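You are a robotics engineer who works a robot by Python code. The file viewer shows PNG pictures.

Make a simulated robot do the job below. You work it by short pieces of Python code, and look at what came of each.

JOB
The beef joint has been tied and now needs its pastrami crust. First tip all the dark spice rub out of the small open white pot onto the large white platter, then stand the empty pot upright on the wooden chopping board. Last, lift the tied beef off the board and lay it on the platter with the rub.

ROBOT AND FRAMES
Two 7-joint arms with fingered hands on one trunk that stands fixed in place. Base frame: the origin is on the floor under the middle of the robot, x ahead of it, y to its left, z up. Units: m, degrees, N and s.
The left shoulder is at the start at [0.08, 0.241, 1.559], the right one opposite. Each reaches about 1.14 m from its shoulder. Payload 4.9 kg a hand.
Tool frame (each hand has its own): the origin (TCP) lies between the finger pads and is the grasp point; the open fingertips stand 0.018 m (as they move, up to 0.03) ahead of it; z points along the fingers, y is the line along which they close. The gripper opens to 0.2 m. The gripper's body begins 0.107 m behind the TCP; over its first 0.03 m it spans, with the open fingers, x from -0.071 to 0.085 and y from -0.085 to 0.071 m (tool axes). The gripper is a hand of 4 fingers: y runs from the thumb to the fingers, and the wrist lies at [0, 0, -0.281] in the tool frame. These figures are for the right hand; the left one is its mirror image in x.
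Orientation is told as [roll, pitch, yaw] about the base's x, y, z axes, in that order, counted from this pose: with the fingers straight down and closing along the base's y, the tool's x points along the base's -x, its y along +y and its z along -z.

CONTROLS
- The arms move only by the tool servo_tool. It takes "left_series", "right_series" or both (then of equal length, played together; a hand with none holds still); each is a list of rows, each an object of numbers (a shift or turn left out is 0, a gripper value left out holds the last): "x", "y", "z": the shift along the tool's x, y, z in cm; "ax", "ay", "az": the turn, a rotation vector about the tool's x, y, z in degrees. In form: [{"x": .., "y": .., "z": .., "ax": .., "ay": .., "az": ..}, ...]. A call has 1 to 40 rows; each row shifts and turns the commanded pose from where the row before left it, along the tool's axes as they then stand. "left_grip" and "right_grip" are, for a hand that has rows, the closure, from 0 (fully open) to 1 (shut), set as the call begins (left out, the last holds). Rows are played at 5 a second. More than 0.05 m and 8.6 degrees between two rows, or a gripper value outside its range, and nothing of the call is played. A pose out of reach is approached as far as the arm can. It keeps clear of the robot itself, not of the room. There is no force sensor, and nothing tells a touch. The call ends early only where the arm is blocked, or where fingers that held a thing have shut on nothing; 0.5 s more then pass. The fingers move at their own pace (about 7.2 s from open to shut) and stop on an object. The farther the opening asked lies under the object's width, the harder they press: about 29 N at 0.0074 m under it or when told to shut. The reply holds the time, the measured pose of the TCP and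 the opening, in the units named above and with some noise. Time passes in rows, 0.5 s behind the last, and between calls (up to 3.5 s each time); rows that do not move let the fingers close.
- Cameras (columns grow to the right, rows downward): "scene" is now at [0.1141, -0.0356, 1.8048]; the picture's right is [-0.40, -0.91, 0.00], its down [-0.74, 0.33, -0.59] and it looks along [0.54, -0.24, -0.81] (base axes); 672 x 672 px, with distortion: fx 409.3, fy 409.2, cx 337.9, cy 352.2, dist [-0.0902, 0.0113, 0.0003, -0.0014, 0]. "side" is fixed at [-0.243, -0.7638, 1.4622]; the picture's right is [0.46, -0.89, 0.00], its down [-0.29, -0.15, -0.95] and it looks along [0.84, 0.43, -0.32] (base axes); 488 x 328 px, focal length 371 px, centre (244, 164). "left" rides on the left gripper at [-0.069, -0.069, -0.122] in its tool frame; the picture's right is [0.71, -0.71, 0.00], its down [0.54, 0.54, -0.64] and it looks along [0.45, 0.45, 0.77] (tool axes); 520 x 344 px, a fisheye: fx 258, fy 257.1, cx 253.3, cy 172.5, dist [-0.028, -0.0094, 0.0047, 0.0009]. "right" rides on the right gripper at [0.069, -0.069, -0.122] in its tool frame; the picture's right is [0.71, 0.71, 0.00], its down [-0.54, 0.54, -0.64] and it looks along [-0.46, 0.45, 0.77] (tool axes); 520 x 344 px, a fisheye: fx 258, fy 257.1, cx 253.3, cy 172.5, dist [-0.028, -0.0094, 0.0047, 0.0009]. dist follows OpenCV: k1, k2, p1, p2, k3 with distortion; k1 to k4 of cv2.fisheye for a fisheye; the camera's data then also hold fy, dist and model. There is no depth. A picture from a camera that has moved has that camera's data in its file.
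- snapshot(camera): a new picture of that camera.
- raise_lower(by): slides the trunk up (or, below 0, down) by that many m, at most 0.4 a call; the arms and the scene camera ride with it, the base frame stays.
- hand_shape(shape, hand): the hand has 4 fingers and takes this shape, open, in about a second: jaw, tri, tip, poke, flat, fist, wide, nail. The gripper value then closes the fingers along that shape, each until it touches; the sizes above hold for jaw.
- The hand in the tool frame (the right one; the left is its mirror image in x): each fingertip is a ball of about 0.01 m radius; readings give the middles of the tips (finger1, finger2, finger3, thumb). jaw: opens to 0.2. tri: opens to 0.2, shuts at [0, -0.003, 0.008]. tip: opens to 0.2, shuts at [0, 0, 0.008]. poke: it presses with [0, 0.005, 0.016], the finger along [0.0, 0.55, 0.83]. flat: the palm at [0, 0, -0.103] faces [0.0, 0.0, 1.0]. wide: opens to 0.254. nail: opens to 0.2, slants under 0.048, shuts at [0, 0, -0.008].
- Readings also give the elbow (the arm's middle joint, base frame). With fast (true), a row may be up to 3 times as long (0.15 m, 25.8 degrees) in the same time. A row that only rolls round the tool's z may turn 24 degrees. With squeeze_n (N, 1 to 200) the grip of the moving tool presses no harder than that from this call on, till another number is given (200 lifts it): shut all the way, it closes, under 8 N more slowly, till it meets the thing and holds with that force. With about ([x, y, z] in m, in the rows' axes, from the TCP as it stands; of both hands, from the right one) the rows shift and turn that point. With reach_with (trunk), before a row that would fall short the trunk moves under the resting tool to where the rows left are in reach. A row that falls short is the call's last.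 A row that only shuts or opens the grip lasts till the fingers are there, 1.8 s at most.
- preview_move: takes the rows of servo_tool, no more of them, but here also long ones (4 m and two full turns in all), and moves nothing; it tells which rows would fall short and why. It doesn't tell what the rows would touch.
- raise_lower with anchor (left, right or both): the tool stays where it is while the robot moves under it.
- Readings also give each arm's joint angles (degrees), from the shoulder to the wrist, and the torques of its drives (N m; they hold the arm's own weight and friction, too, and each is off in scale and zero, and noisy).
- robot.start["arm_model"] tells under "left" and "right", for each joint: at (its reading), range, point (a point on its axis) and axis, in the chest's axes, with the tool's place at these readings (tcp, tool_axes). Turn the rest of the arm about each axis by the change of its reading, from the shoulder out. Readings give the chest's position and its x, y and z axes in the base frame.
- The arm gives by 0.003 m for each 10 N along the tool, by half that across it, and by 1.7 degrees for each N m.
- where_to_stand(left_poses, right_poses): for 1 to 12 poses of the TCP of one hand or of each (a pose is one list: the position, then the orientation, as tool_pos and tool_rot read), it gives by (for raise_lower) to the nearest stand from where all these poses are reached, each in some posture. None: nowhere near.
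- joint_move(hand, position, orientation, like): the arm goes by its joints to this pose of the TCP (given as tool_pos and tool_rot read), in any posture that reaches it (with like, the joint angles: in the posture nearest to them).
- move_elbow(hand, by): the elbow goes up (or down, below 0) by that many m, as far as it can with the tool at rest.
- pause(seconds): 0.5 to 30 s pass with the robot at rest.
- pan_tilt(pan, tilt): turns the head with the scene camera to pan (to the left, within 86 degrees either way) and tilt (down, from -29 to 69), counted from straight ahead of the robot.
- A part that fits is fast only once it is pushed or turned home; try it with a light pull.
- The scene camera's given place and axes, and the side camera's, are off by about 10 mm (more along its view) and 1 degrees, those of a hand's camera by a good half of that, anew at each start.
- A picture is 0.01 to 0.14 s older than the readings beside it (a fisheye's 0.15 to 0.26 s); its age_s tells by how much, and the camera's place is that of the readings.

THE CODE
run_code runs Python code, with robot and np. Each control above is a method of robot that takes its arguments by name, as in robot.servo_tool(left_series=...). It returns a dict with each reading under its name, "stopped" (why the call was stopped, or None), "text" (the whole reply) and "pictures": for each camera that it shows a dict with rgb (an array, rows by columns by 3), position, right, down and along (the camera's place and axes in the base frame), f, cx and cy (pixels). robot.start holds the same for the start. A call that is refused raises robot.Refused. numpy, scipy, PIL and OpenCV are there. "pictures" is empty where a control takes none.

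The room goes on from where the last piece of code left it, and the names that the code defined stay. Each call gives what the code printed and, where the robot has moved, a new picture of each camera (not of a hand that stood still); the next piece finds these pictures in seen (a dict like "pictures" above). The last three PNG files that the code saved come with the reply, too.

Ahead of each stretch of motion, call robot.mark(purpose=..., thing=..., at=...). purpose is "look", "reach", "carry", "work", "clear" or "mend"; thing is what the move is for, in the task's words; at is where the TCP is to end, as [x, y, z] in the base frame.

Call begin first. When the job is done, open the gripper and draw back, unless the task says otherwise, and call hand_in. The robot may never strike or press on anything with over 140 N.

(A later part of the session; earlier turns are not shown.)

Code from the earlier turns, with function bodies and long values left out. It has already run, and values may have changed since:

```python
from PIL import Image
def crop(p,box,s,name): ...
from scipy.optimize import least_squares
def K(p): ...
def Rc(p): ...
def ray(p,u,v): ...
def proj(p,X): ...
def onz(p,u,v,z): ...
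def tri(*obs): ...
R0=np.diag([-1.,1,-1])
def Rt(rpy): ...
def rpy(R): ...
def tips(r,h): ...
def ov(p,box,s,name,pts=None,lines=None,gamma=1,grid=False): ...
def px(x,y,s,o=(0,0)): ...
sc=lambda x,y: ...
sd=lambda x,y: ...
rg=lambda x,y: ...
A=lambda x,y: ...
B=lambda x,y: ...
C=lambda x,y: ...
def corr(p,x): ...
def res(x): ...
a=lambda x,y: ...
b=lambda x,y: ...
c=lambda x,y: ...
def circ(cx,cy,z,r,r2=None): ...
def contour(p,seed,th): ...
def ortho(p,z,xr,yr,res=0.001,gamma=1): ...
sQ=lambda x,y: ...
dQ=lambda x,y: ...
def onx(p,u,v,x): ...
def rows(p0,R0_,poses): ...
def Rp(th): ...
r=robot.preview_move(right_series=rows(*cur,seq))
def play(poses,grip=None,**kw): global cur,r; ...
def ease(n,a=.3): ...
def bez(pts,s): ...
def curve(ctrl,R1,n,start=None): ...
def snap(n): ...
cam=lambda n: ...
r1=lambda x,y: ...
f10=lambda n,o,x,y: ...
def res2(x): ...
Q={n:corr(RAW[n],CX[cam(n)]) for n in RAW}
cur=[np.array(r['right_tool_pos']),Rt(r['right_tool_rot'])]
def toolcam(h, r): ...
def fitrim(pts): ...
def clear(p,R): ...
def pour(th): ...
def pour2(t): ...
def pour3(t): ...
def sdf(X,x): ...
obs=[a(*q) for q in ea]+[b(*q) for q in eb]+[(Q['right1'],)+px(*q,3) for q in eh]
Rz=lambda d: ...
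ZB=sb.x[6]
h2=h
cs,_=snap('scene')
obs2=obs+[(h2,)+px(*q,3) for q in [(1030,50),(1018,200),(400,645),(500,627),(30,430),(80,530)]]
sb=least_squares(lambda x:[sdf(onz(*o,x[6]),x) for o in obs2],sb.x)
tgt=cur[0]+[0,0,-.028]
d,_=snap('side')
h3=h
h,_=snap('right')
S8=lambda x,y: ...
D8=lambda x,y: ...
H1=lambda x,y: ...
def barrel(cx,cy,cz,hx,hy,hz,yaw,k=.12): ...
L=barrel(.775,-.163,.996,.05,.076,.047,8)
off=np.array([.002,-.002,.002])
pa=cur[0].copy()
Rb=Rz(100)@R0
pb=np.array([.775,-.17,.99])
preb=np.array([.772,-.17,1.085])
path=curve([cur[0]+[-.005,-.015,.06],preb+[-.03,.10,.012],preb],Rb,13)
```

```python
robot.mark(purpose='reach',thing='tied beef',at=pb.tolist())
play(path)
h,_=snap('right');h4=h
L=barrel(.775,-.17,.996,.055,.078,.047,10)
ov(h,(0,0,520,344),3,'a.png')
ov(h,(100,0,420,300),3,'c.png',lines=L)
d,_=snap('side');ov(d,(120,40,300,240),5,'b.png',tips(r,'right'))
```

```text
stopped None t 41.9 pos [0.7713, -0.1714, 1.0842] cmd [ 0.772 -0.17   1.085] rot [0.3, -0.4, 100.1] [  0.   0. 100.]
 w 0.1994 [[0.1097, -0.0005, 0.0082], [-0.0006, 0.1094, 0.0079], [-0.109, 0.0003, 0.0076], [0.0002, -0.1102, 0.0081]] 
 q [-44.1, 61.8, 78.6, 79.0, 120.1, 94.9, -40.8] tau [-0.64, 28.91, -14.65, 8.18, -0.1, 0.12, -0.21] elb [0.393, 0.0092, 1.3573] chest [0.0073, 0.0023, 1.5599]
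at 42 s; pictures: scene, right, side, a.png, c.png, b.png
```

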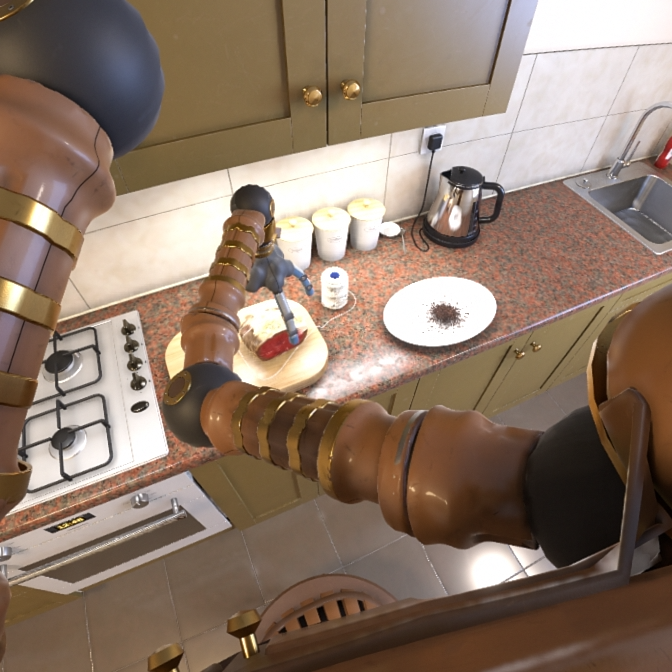

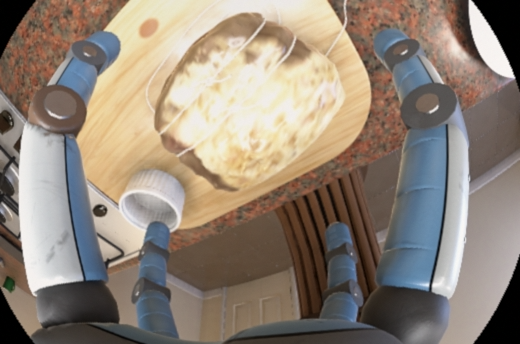

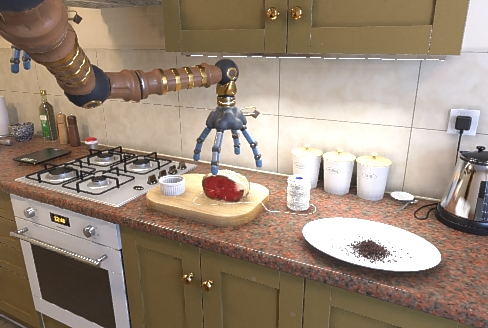

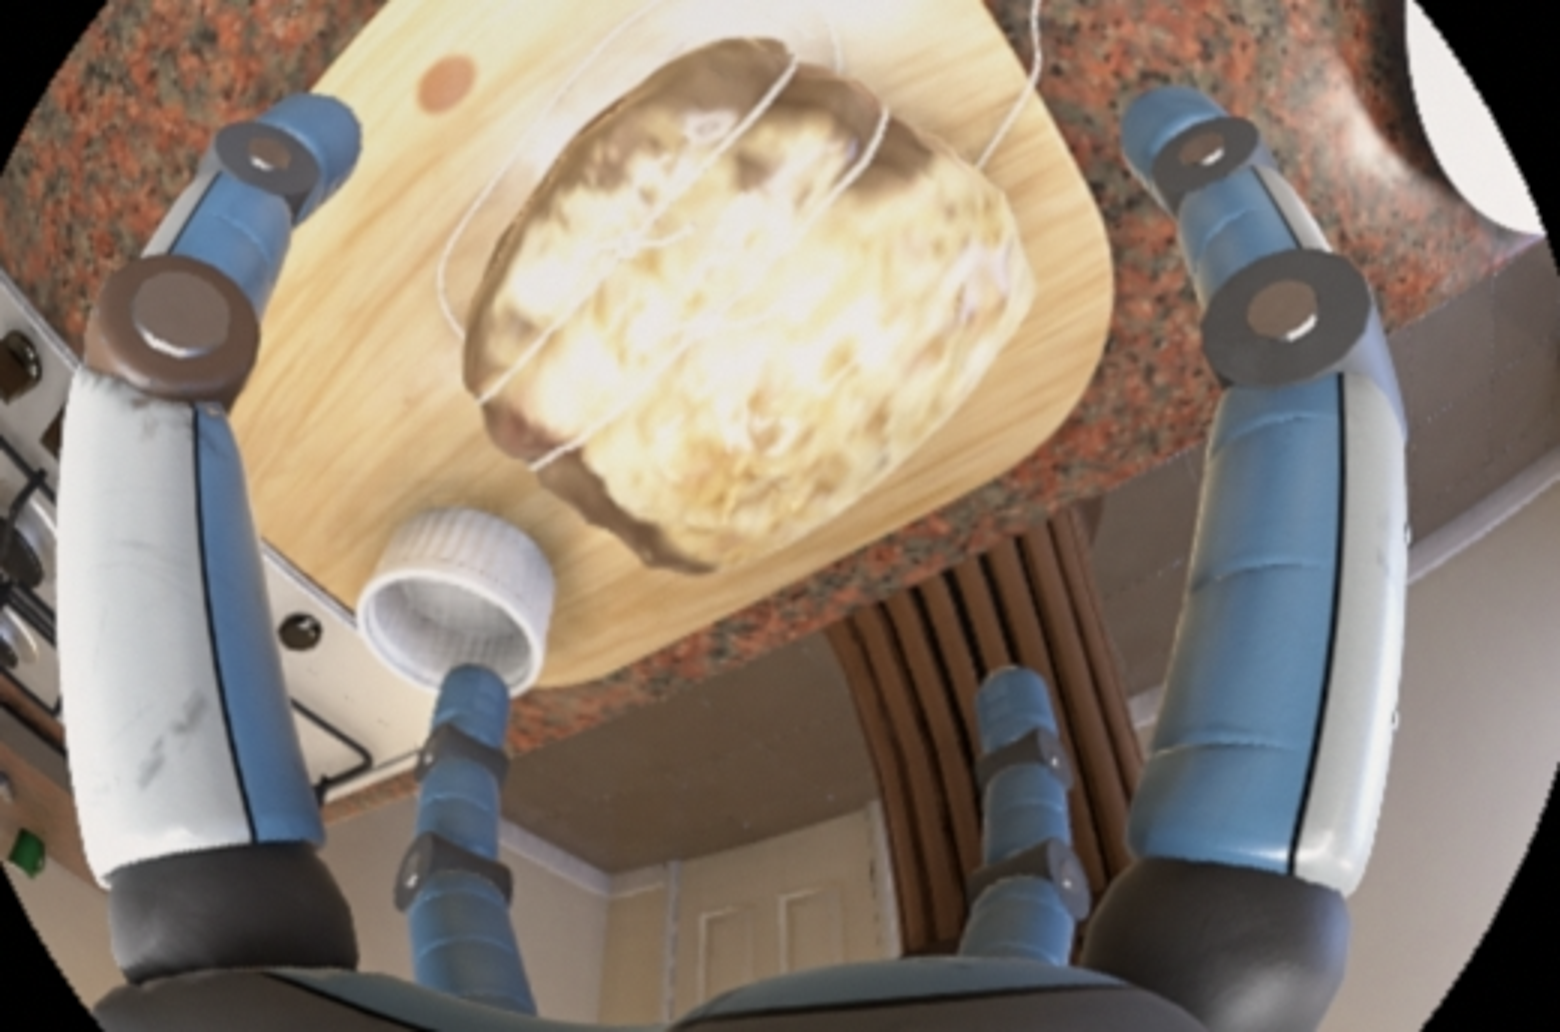

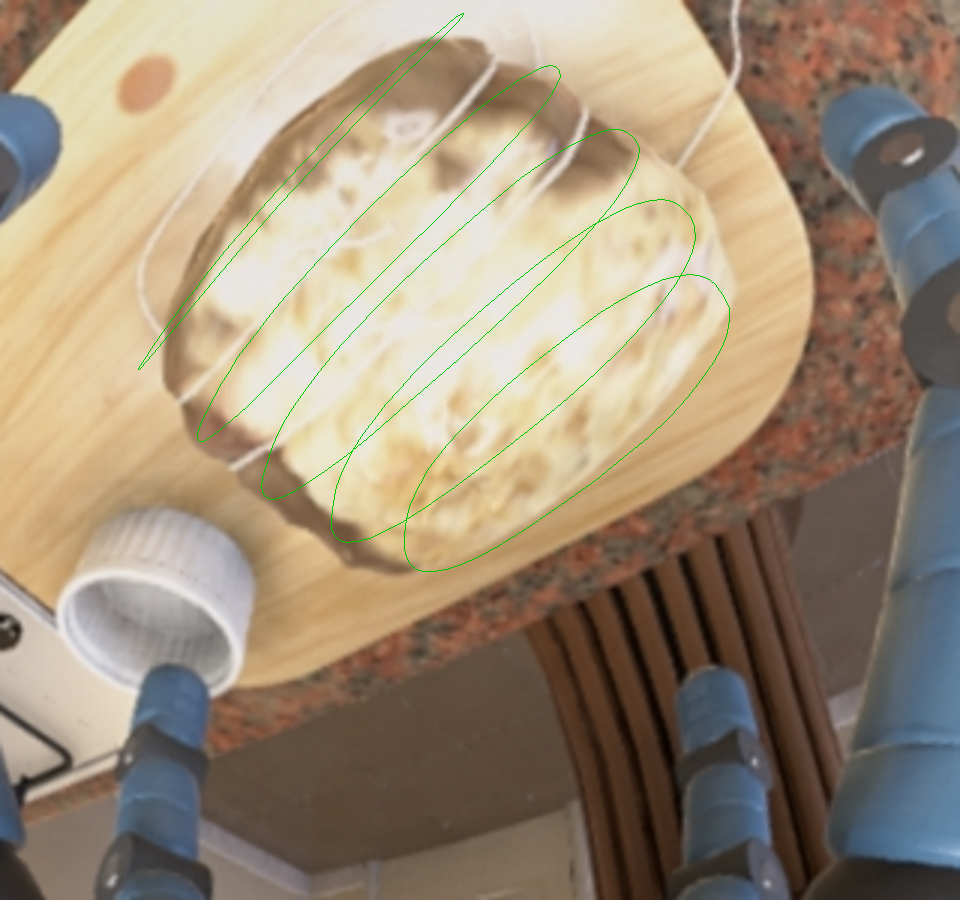

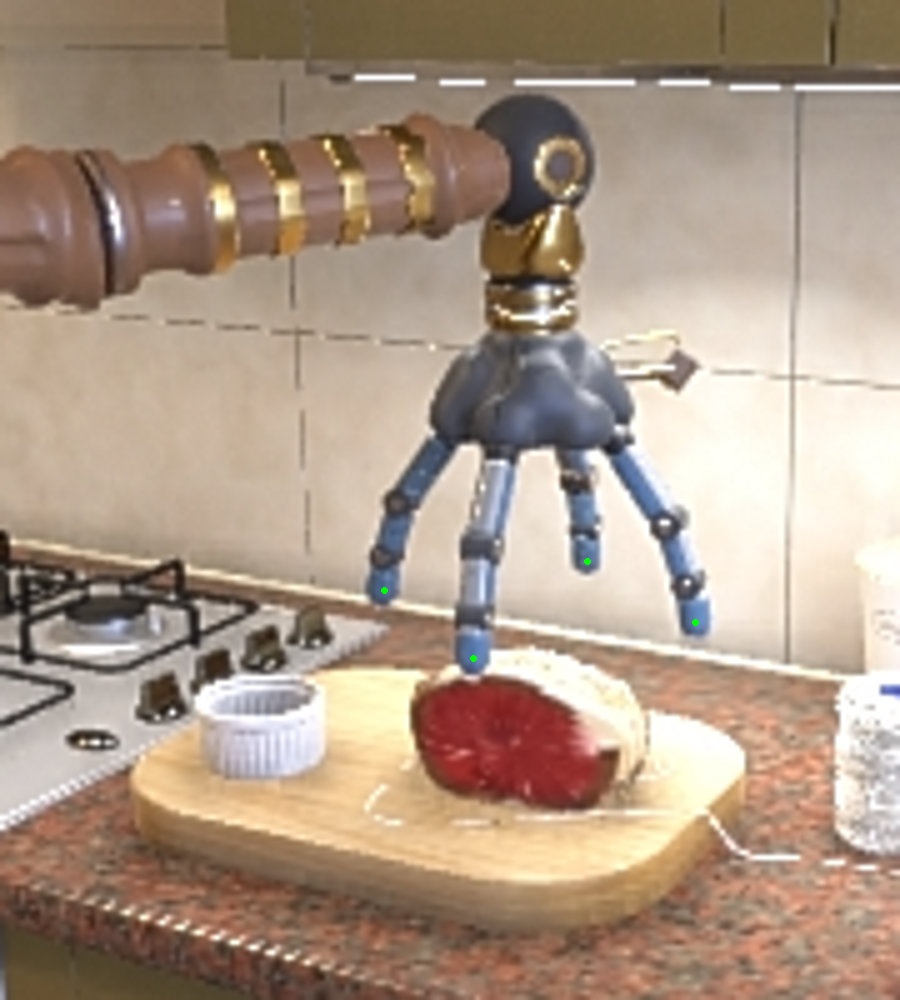

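```python
cur=[np.array(r['right_tool_pos']),Rt(r['right_tool_rot'])]
pb=np.array([.775,-.171,.986])
play(curve([pb+[0,0,.05],pb],Rb,8),grip=.04)
play([tuple(cur)]*3,grip=1,squeeze_n=30)
h,_=snap('right');h5=h
ov(h,(0,0,520,344),3,'a.png')
d,_=snap('side');ov(d,(140,110,320,240),7,'b.png',tips(r,'right'))
```

```text
stopped None t 44.0 pos [0.7753, -0.1715, 0.9867] cmd [ 0.775 -0.171  0.986] rot [0.1, 0.0, 100.0] [  0.   0. 100.]
 w 0.1904 [[0.1052, -0.0002, 0.0083], [0.0003, 0.1046, 0.0083], [-0.1052, -0.0002, 0.0081], [0.0006, -0.1062, 0.008]] 
 q [-42.1, 56.8, 81.2, 70.3, 124.1, 86.2, -36.8] tau [-1.61, 28.36, -11.54, 9.88, 0.01, 0.15, -0.21] elb [0.39, -0.0178, 1.3174] chest [0.0072, 0.0023, 1.5602]
stopped None t 49.3 pos [0.775, -0.1716, 0.9868] cmd [ 0.775 -0.171  0.986] rot [0.3, 0.0, 100.1] [  0.   0. 100.]
 w 0.0967 [[0.0623, 0.0005, 0.0079], [0.0002, 0.0355, 0.0068], [-0.0647, 0.0014, 0.007], [0.0005, -0.058, 0.0071]] 
 q [-42.0, 56.8, 81.1, 70.1, 124.0, 86.3, -36.6] tau [0.58, 30.15, -13.69, 9.38, 0.18, -0.19, -0.07] elb [0.3866, -0.019, 1.3191] chest [0.0069, 0.0023, 1.5602]
at 49 s; pictures: scene, right, side, a.png, b.png
```

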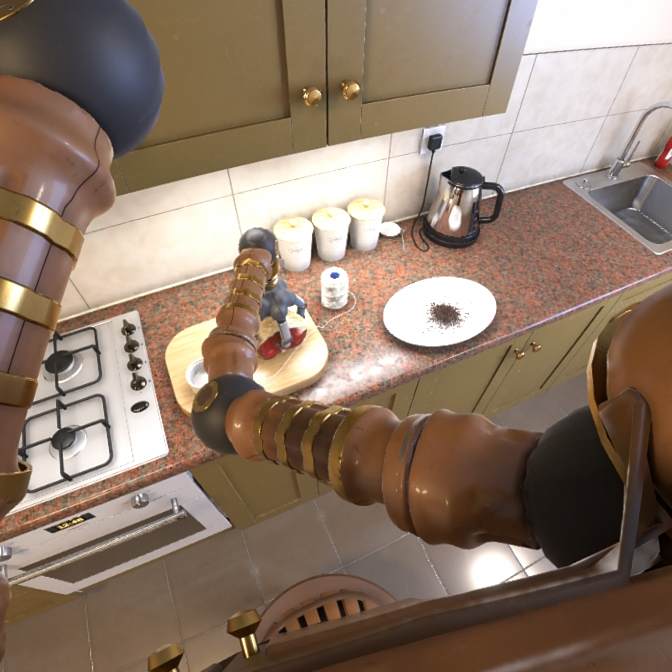

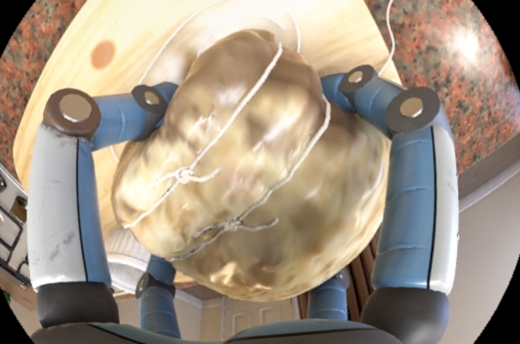

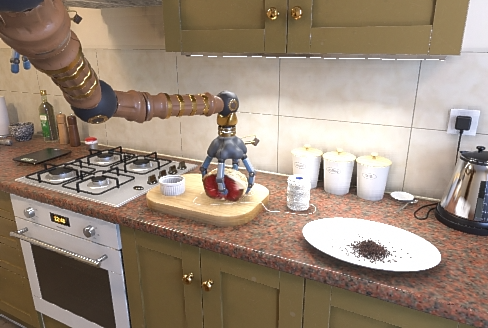

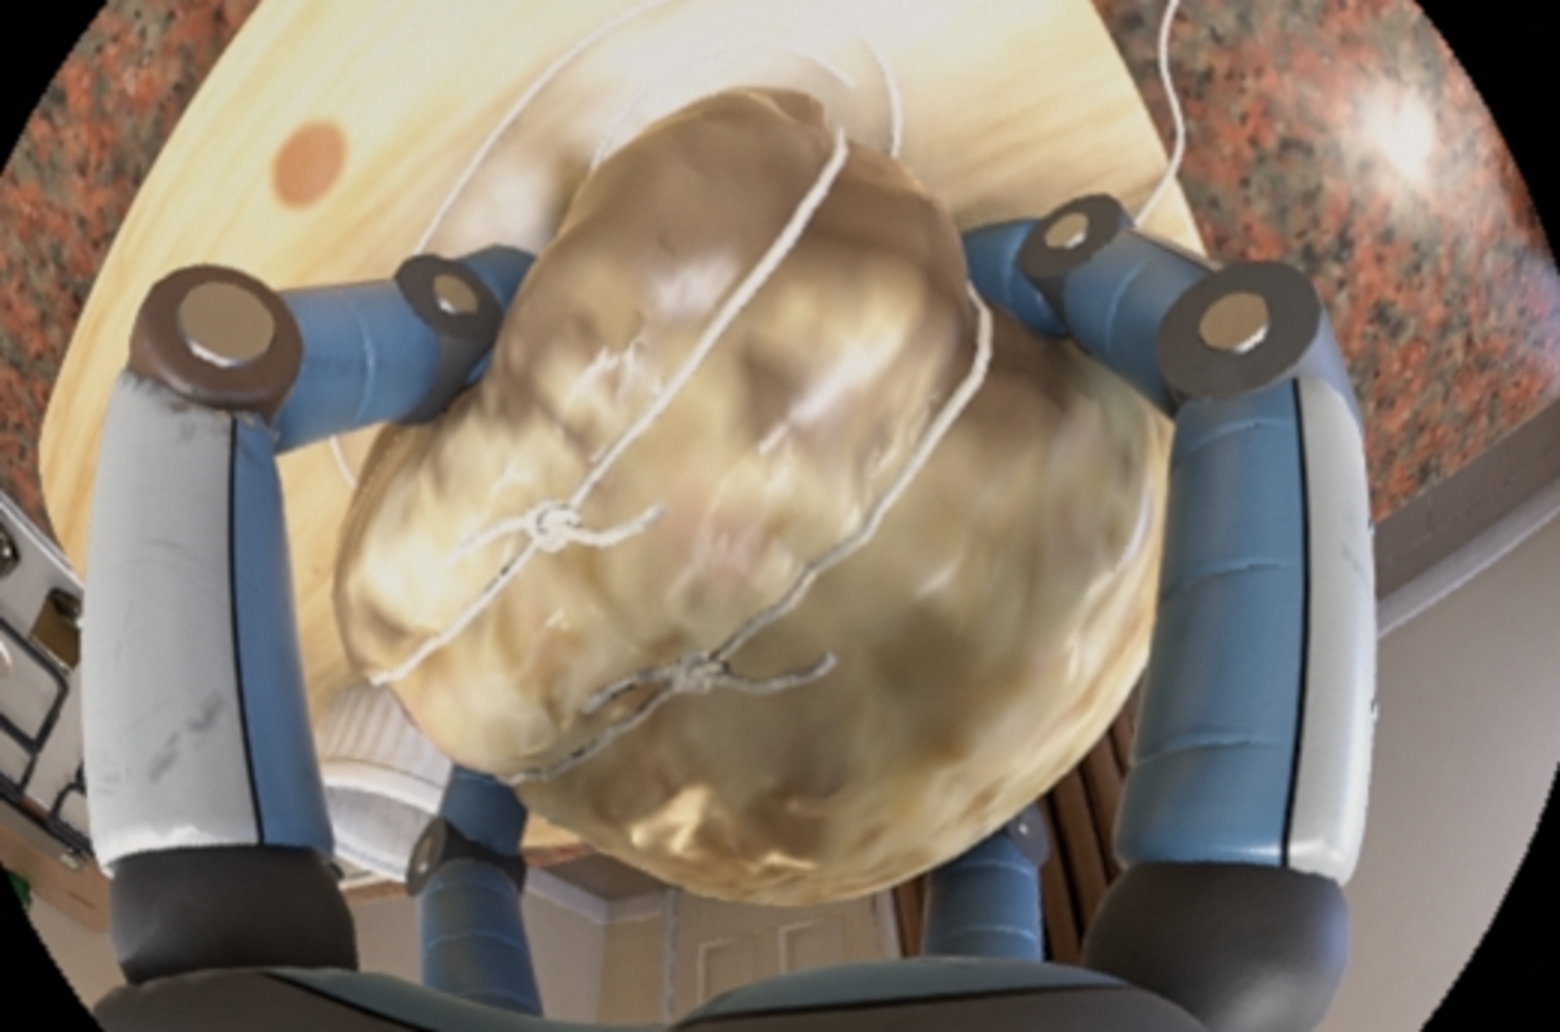

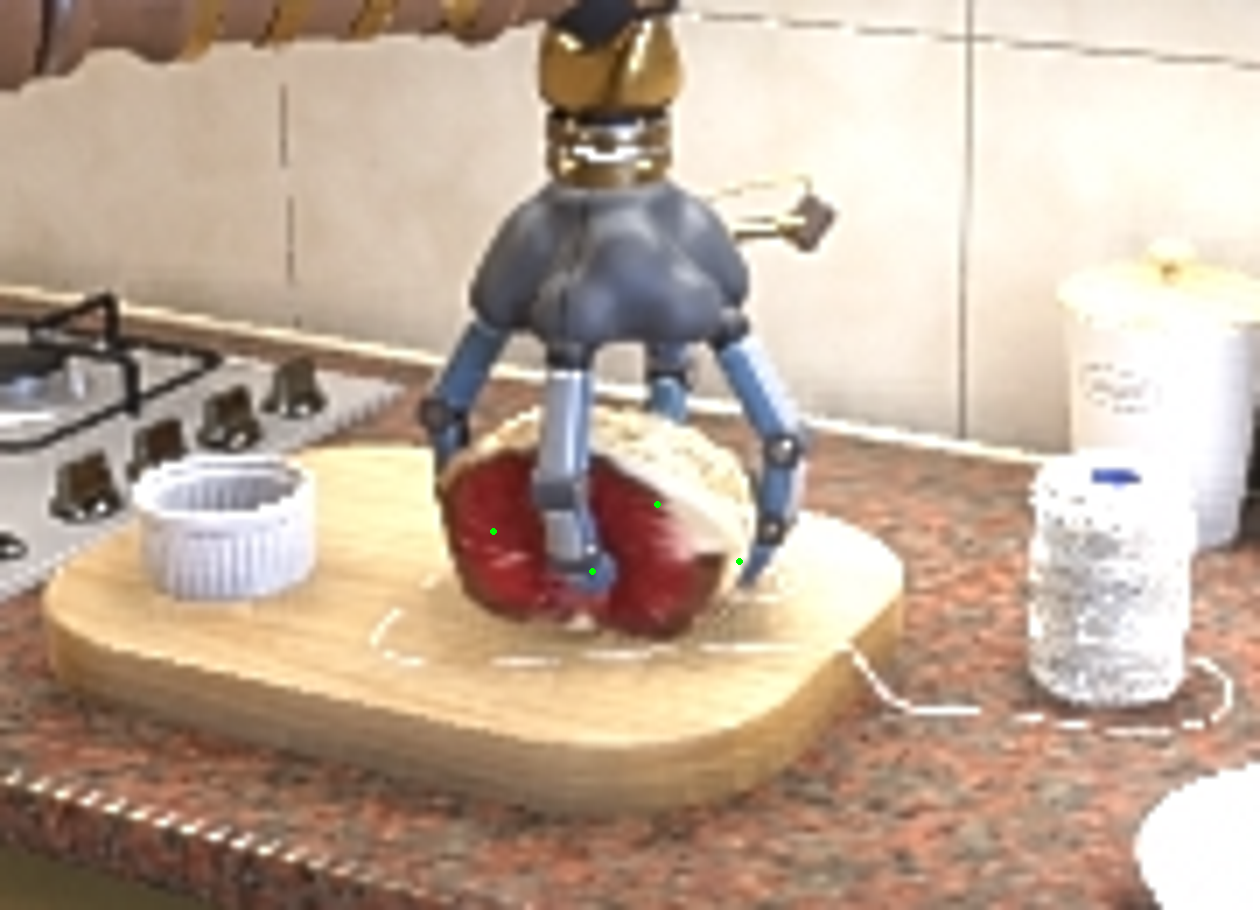

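```python
pend=np.array([.697,-.64,.957])
robot.mark(purpose='carry',thing='tied beef, to the platter',at=pend.tolist())
play(curve([pb+[0,0,.045],pb+[-.012,-.012,.055]],Rb,7))
h,_=snap('right')
ov(h,(0,0,520,344),3,'a.png')
d,_=snap('side');ov(d,(140,100,320,240),7,'b.png',tips(r,'right'))
```

```text
stopped None t 50.9 pos [0.7632, -0.183, 1.041] cmd [ 0.763 -0.183  1.041] rot [0.0, 0.0, 100.1] [  0.   0. 100.]
 w 0.0914 [[0.0608, -0.0006, 0.0077], [0.0004, 0.0341, 0.0076], [-0.0632, 0.0012, 0.0074], [-0.0001, -0.057, 0.0066]] 
 q [-44.5, 58.8, 80.7, 78.7, 122.5, 91.8, -41.1] tau [-1.68, 33.33, -18.64, 12.66, -0.11, 0.08, -0.07] elb [0.3835, -0.0016, 1.3357] chest [0.0098, 0.001, 1.5611]
at 51 s; pictures: scene, right, side, a.png, b.png
```

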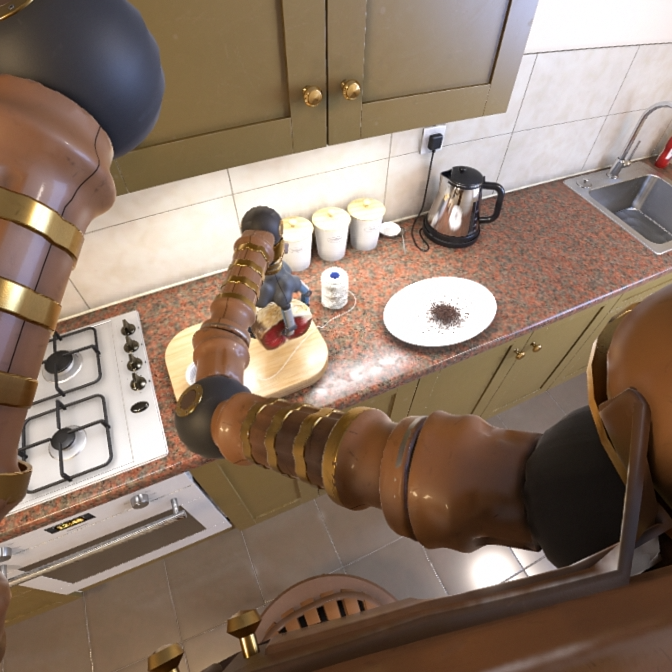

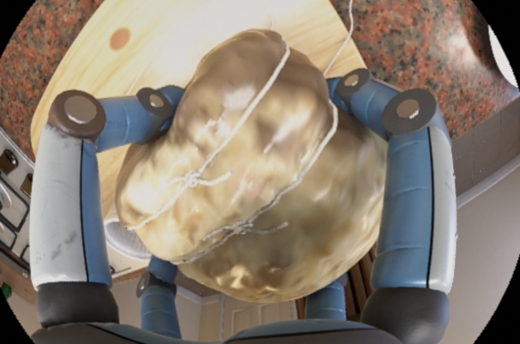

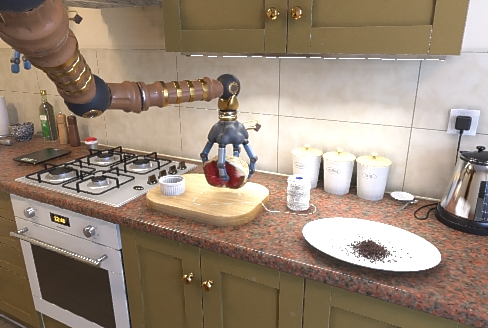

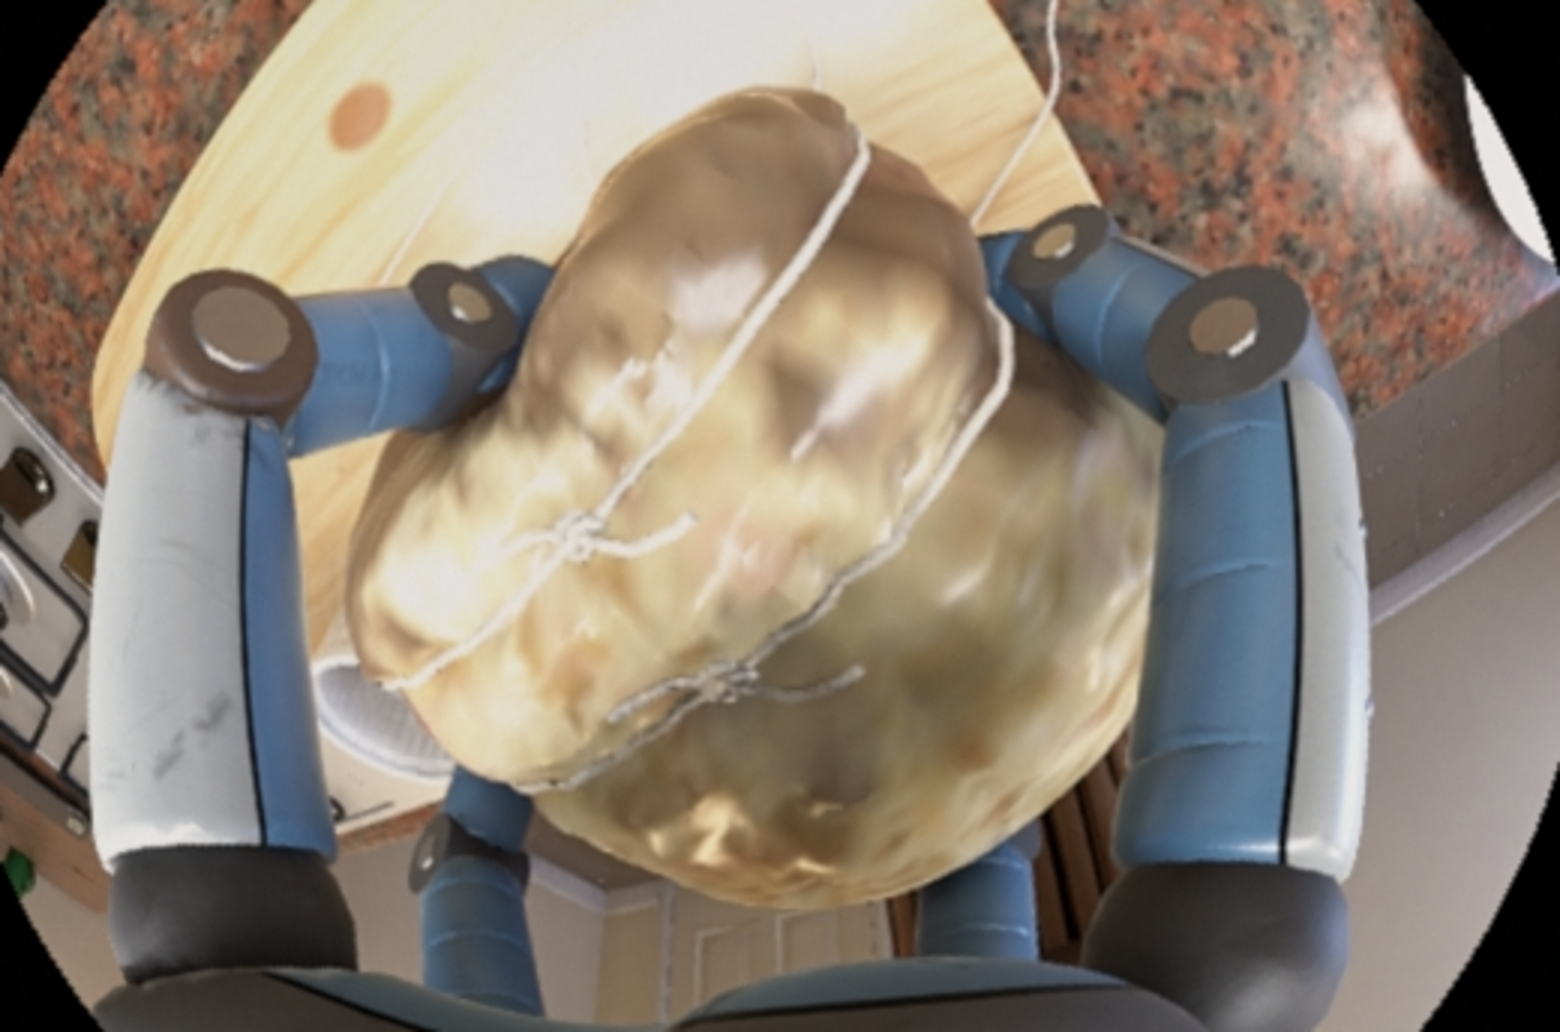

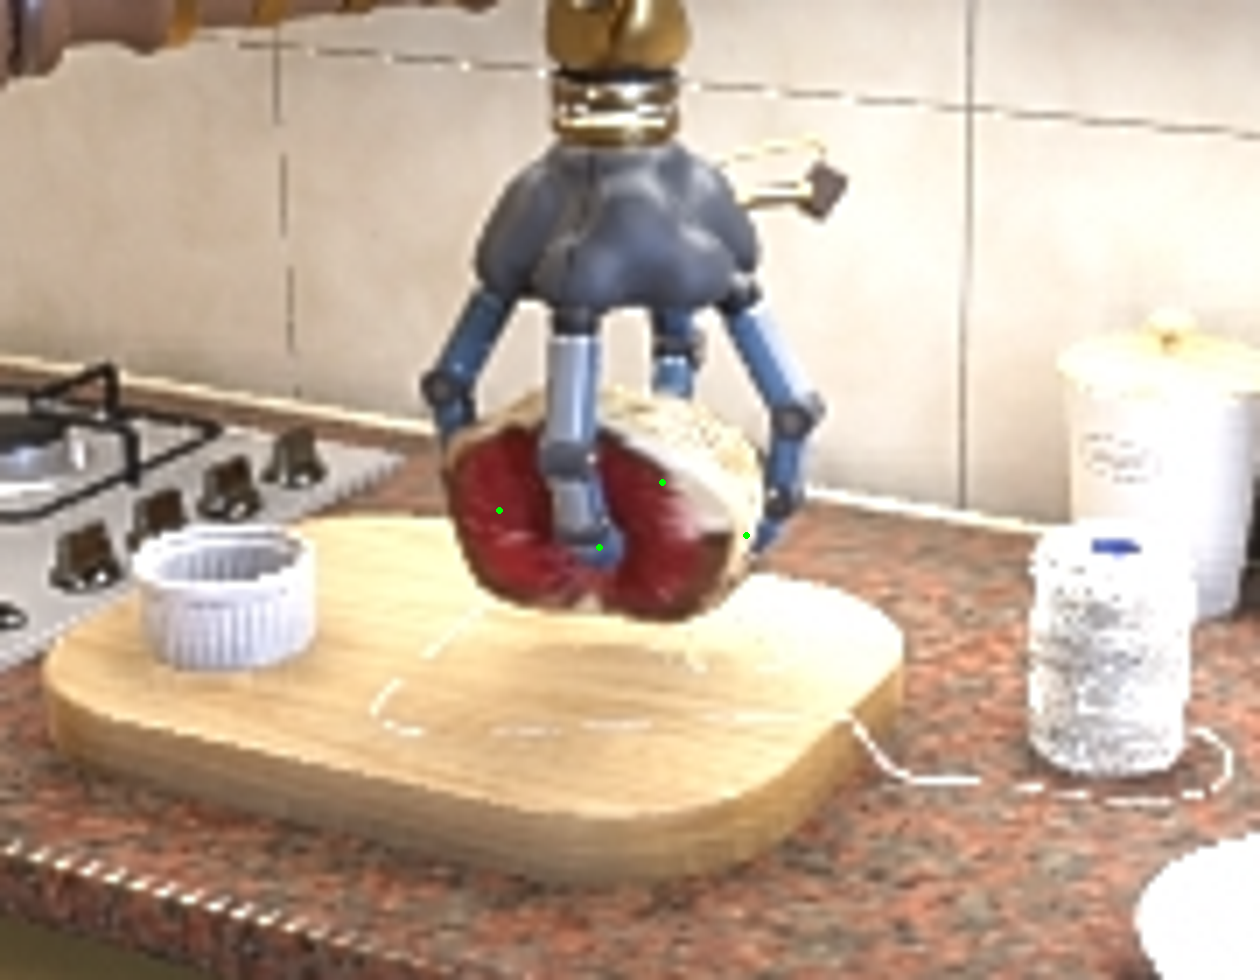

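```python
Re=Rz(90)@R0
pend=np.array([.694,-.618,.958])
robot.mark(purpose='carry',thing='tied beef, to the platter',at=pend.tolist())
path=curve([[.71,-.27,1.065],[.694,-.56,1.065],pend+[0,0,.13],pend+[0,0,.024]],Re,20)
print(np.array([q[0] for q in path]))
play(path)
h,_=snap('right');h6=h
ov(h,(0,0,520,344),3,'a.png',lines=[circ(.696,-.647,.942,.122,.179)])
d,_=snap('side');ov(d,(280,150,460,290),7,'b.png',tips(r,'right'),[circ(.696,-.647,.942,.122,.179)])
```

```text
[[ 0.7615 -0.1855  1.0417]
 [ 0.7575 -0.1932  1.0435]
 [ 0.7516 -0.2065  1.046 ]
 [ 0.7448 -0.2257  1.049 ]
 [ 0.7375 -0.251   1.052 ]
 [ 0.7301 -0.2823  1.0551]
 [ 0.7234 -0.3168  1.0578]
 [ 0.7177 -0.3516  1.0601]
 [ 0.7127 -0.3864  1.0619]
 [ 0.7085 -0.4214  1.0633]
 [ 0.7047 -0.4564  1.0641]
 [ 0.7015 -0.4915  1.0639]
 [ 0.6987 -0.5266  1.0622]
 [ 0.6964 -0.5614  1.0573]
 [ 0.6949 -0.5915  1.0462]
 [ 0.6942 -0.6096  1.0275]
 [ 0.694  -0.6161  1.0082]
 [ 0.694  -0.6177  0.9936]
 [ 0.694  -0.618   0.9849]
 [ 0.694  -0.618   0.982 ]]
stopped None t 56.0 pos [0.6933, -0.6169, 0.9822] cmd [ 0.694 -0.618  0.982] rot [0.0, 0.1, 89.9] [ 0.  0. 90.]
 w 0.089 [[0.0599, -0.0004, 0.0082], [0.0015, 0.0341, 0.008], [-0.0621, 0.0006, 0.0076], [0.0, -0.0544, 0.0074]] 
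 q [-1.9, 56.9, 78.4, 65.6, 124.8, 85.4, -61.4] tau [-1.21, 36.26, -17.28, 12.07, -0.1, 0.02, -0.04] elb [0.461, -0.2701, 1.3188] chest [0.0102, -0.0033, 1.5583]
at 56 s; pictures: scene, right, side, a.png, b.png
```

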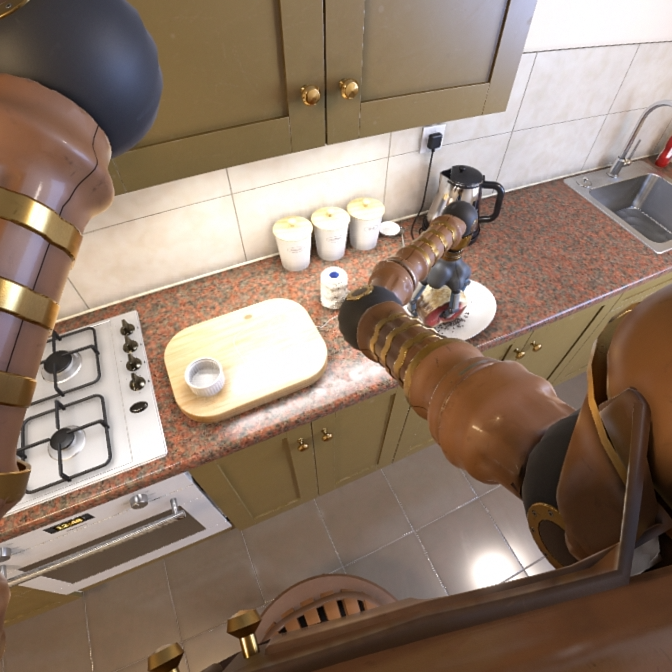

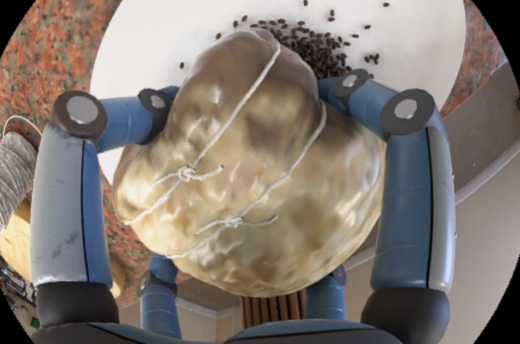

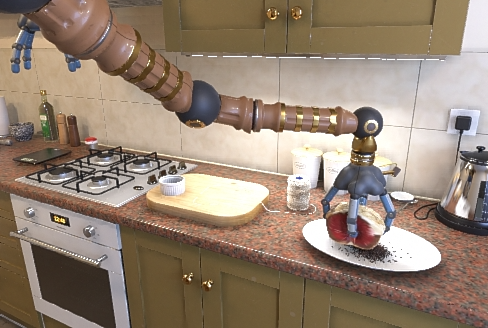

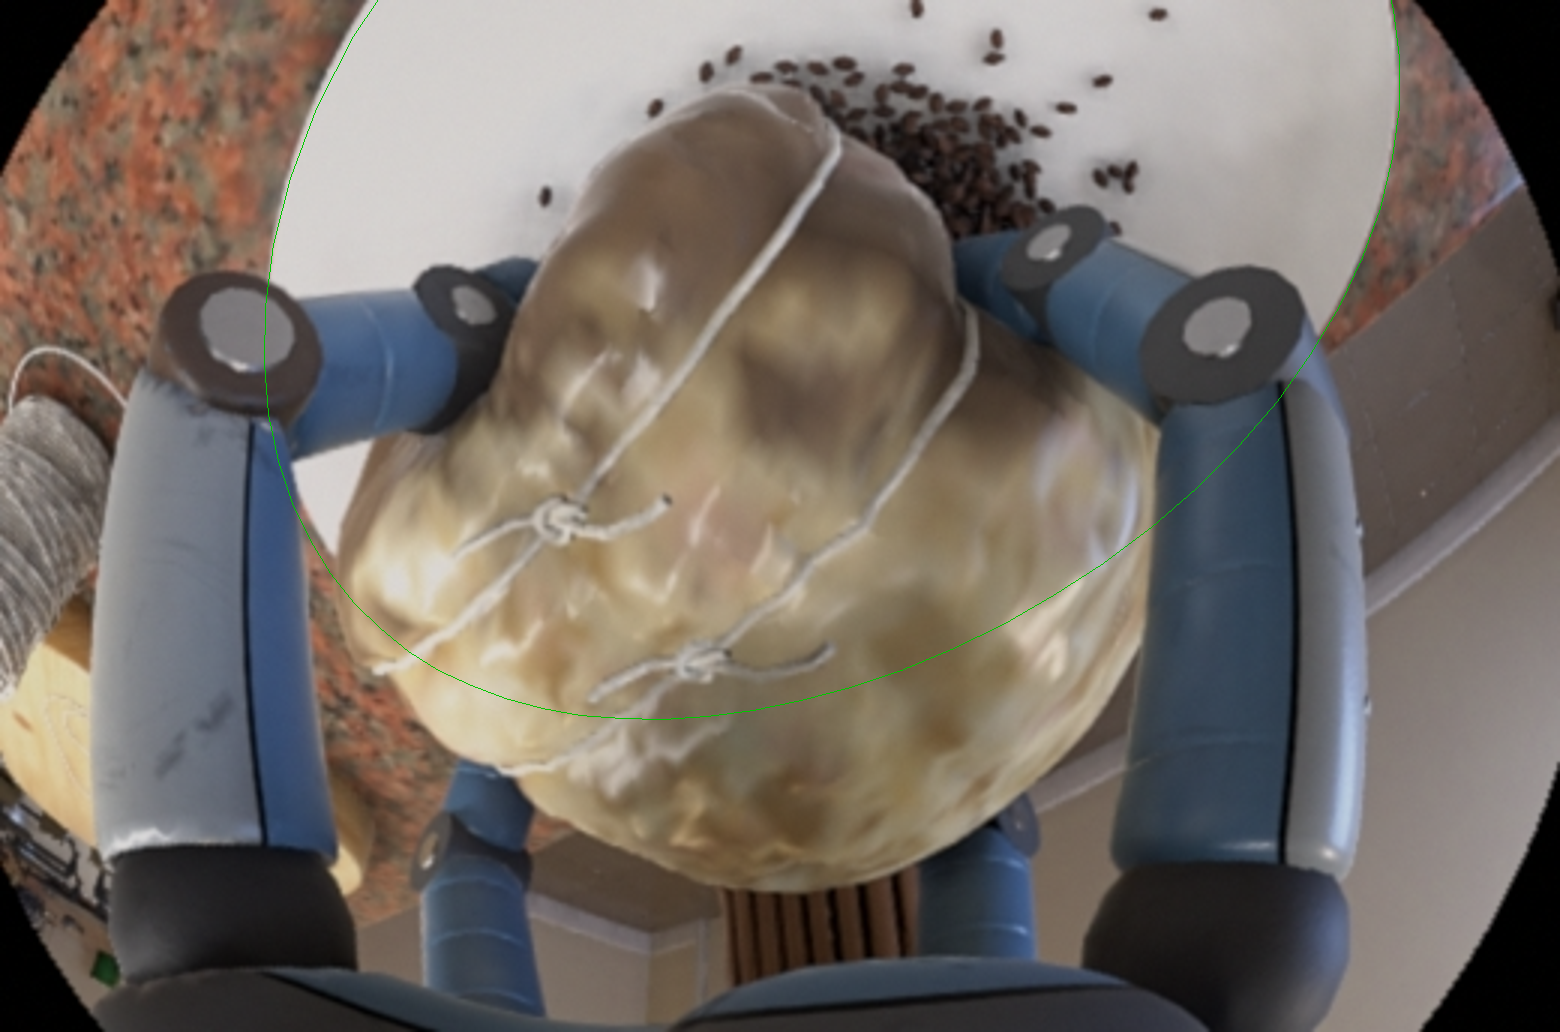

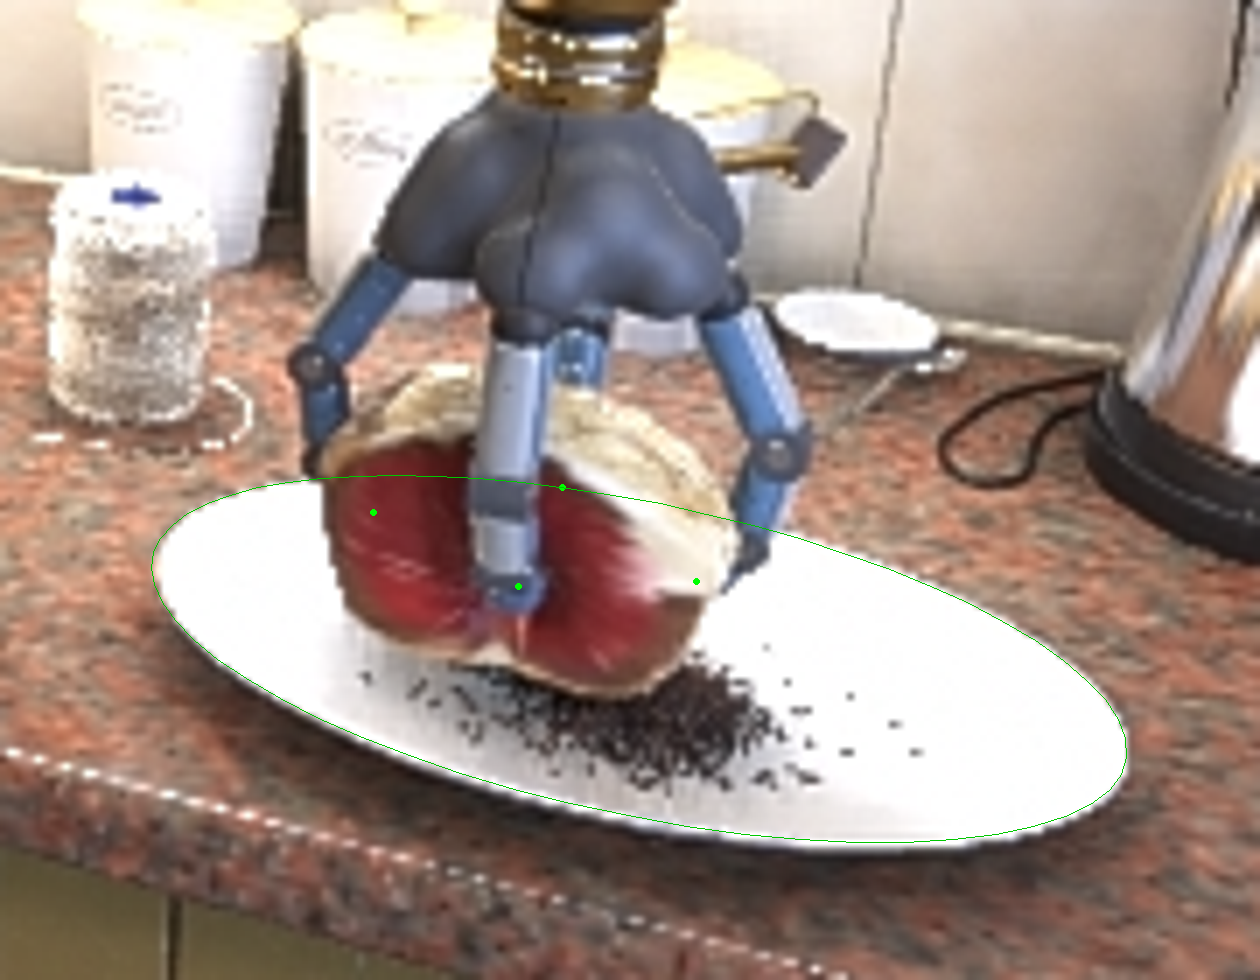

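```python
for q1,q2 in [((1157,14),(915,752)),((917,8),(850,695)),((1103,80),(847,752))]:
    print(tri((h,)+px(*q1,3),(d,)+px(*q2,7,(280,150))))
play(curve([np.array([.694,-.618,.960])],Re,8))
h,_=snap('right')
ov(h,(0,0,520,344),3,'a.png')
d,_=snap('side');ov(d,(280,150,460,290),7,'b.png',tips(r,'right'),[circ(.696,-.647,.942,.122,.179)])
```

```text
(array([ 0.6946, -0.7593,  0.9238]), [0.0004, 0.0004])
(array([ 0.7302, -0.7226,  0.9192]), [0.0108, 0.0108])
(array([ 0.6881, -0.7368,  0.9209]), [0.0002, 0.0002])
stopped None t 58.1 pos [0.6943, -0.618, 0.9616] cmd [ 0.694 -0.618  0.96 ] rot [0.0, 0.1, 89.9] [ 0.  0. 90.]
 w 0.0889 [[0.0599, -0.0004, 0.0082], [0.0014, 0.0327, 0.0086], [-0.0621, 0.0006, 0.0076], [0.0, -0.0544, 0.0074]] 
 q [-0.9, 56.1, 78.8, 62.9, 125.1, 83.2, -60.4] tau [-0.73, 35.15, -14.69, 12.16, -0.11, -0.04, -0.19] elb [0.4535, -0.2765, 1.3155] chest [0.01, -0.0034, 1.5583]
at 59 s; pictures: scene, right, side, a.png, b.png
```

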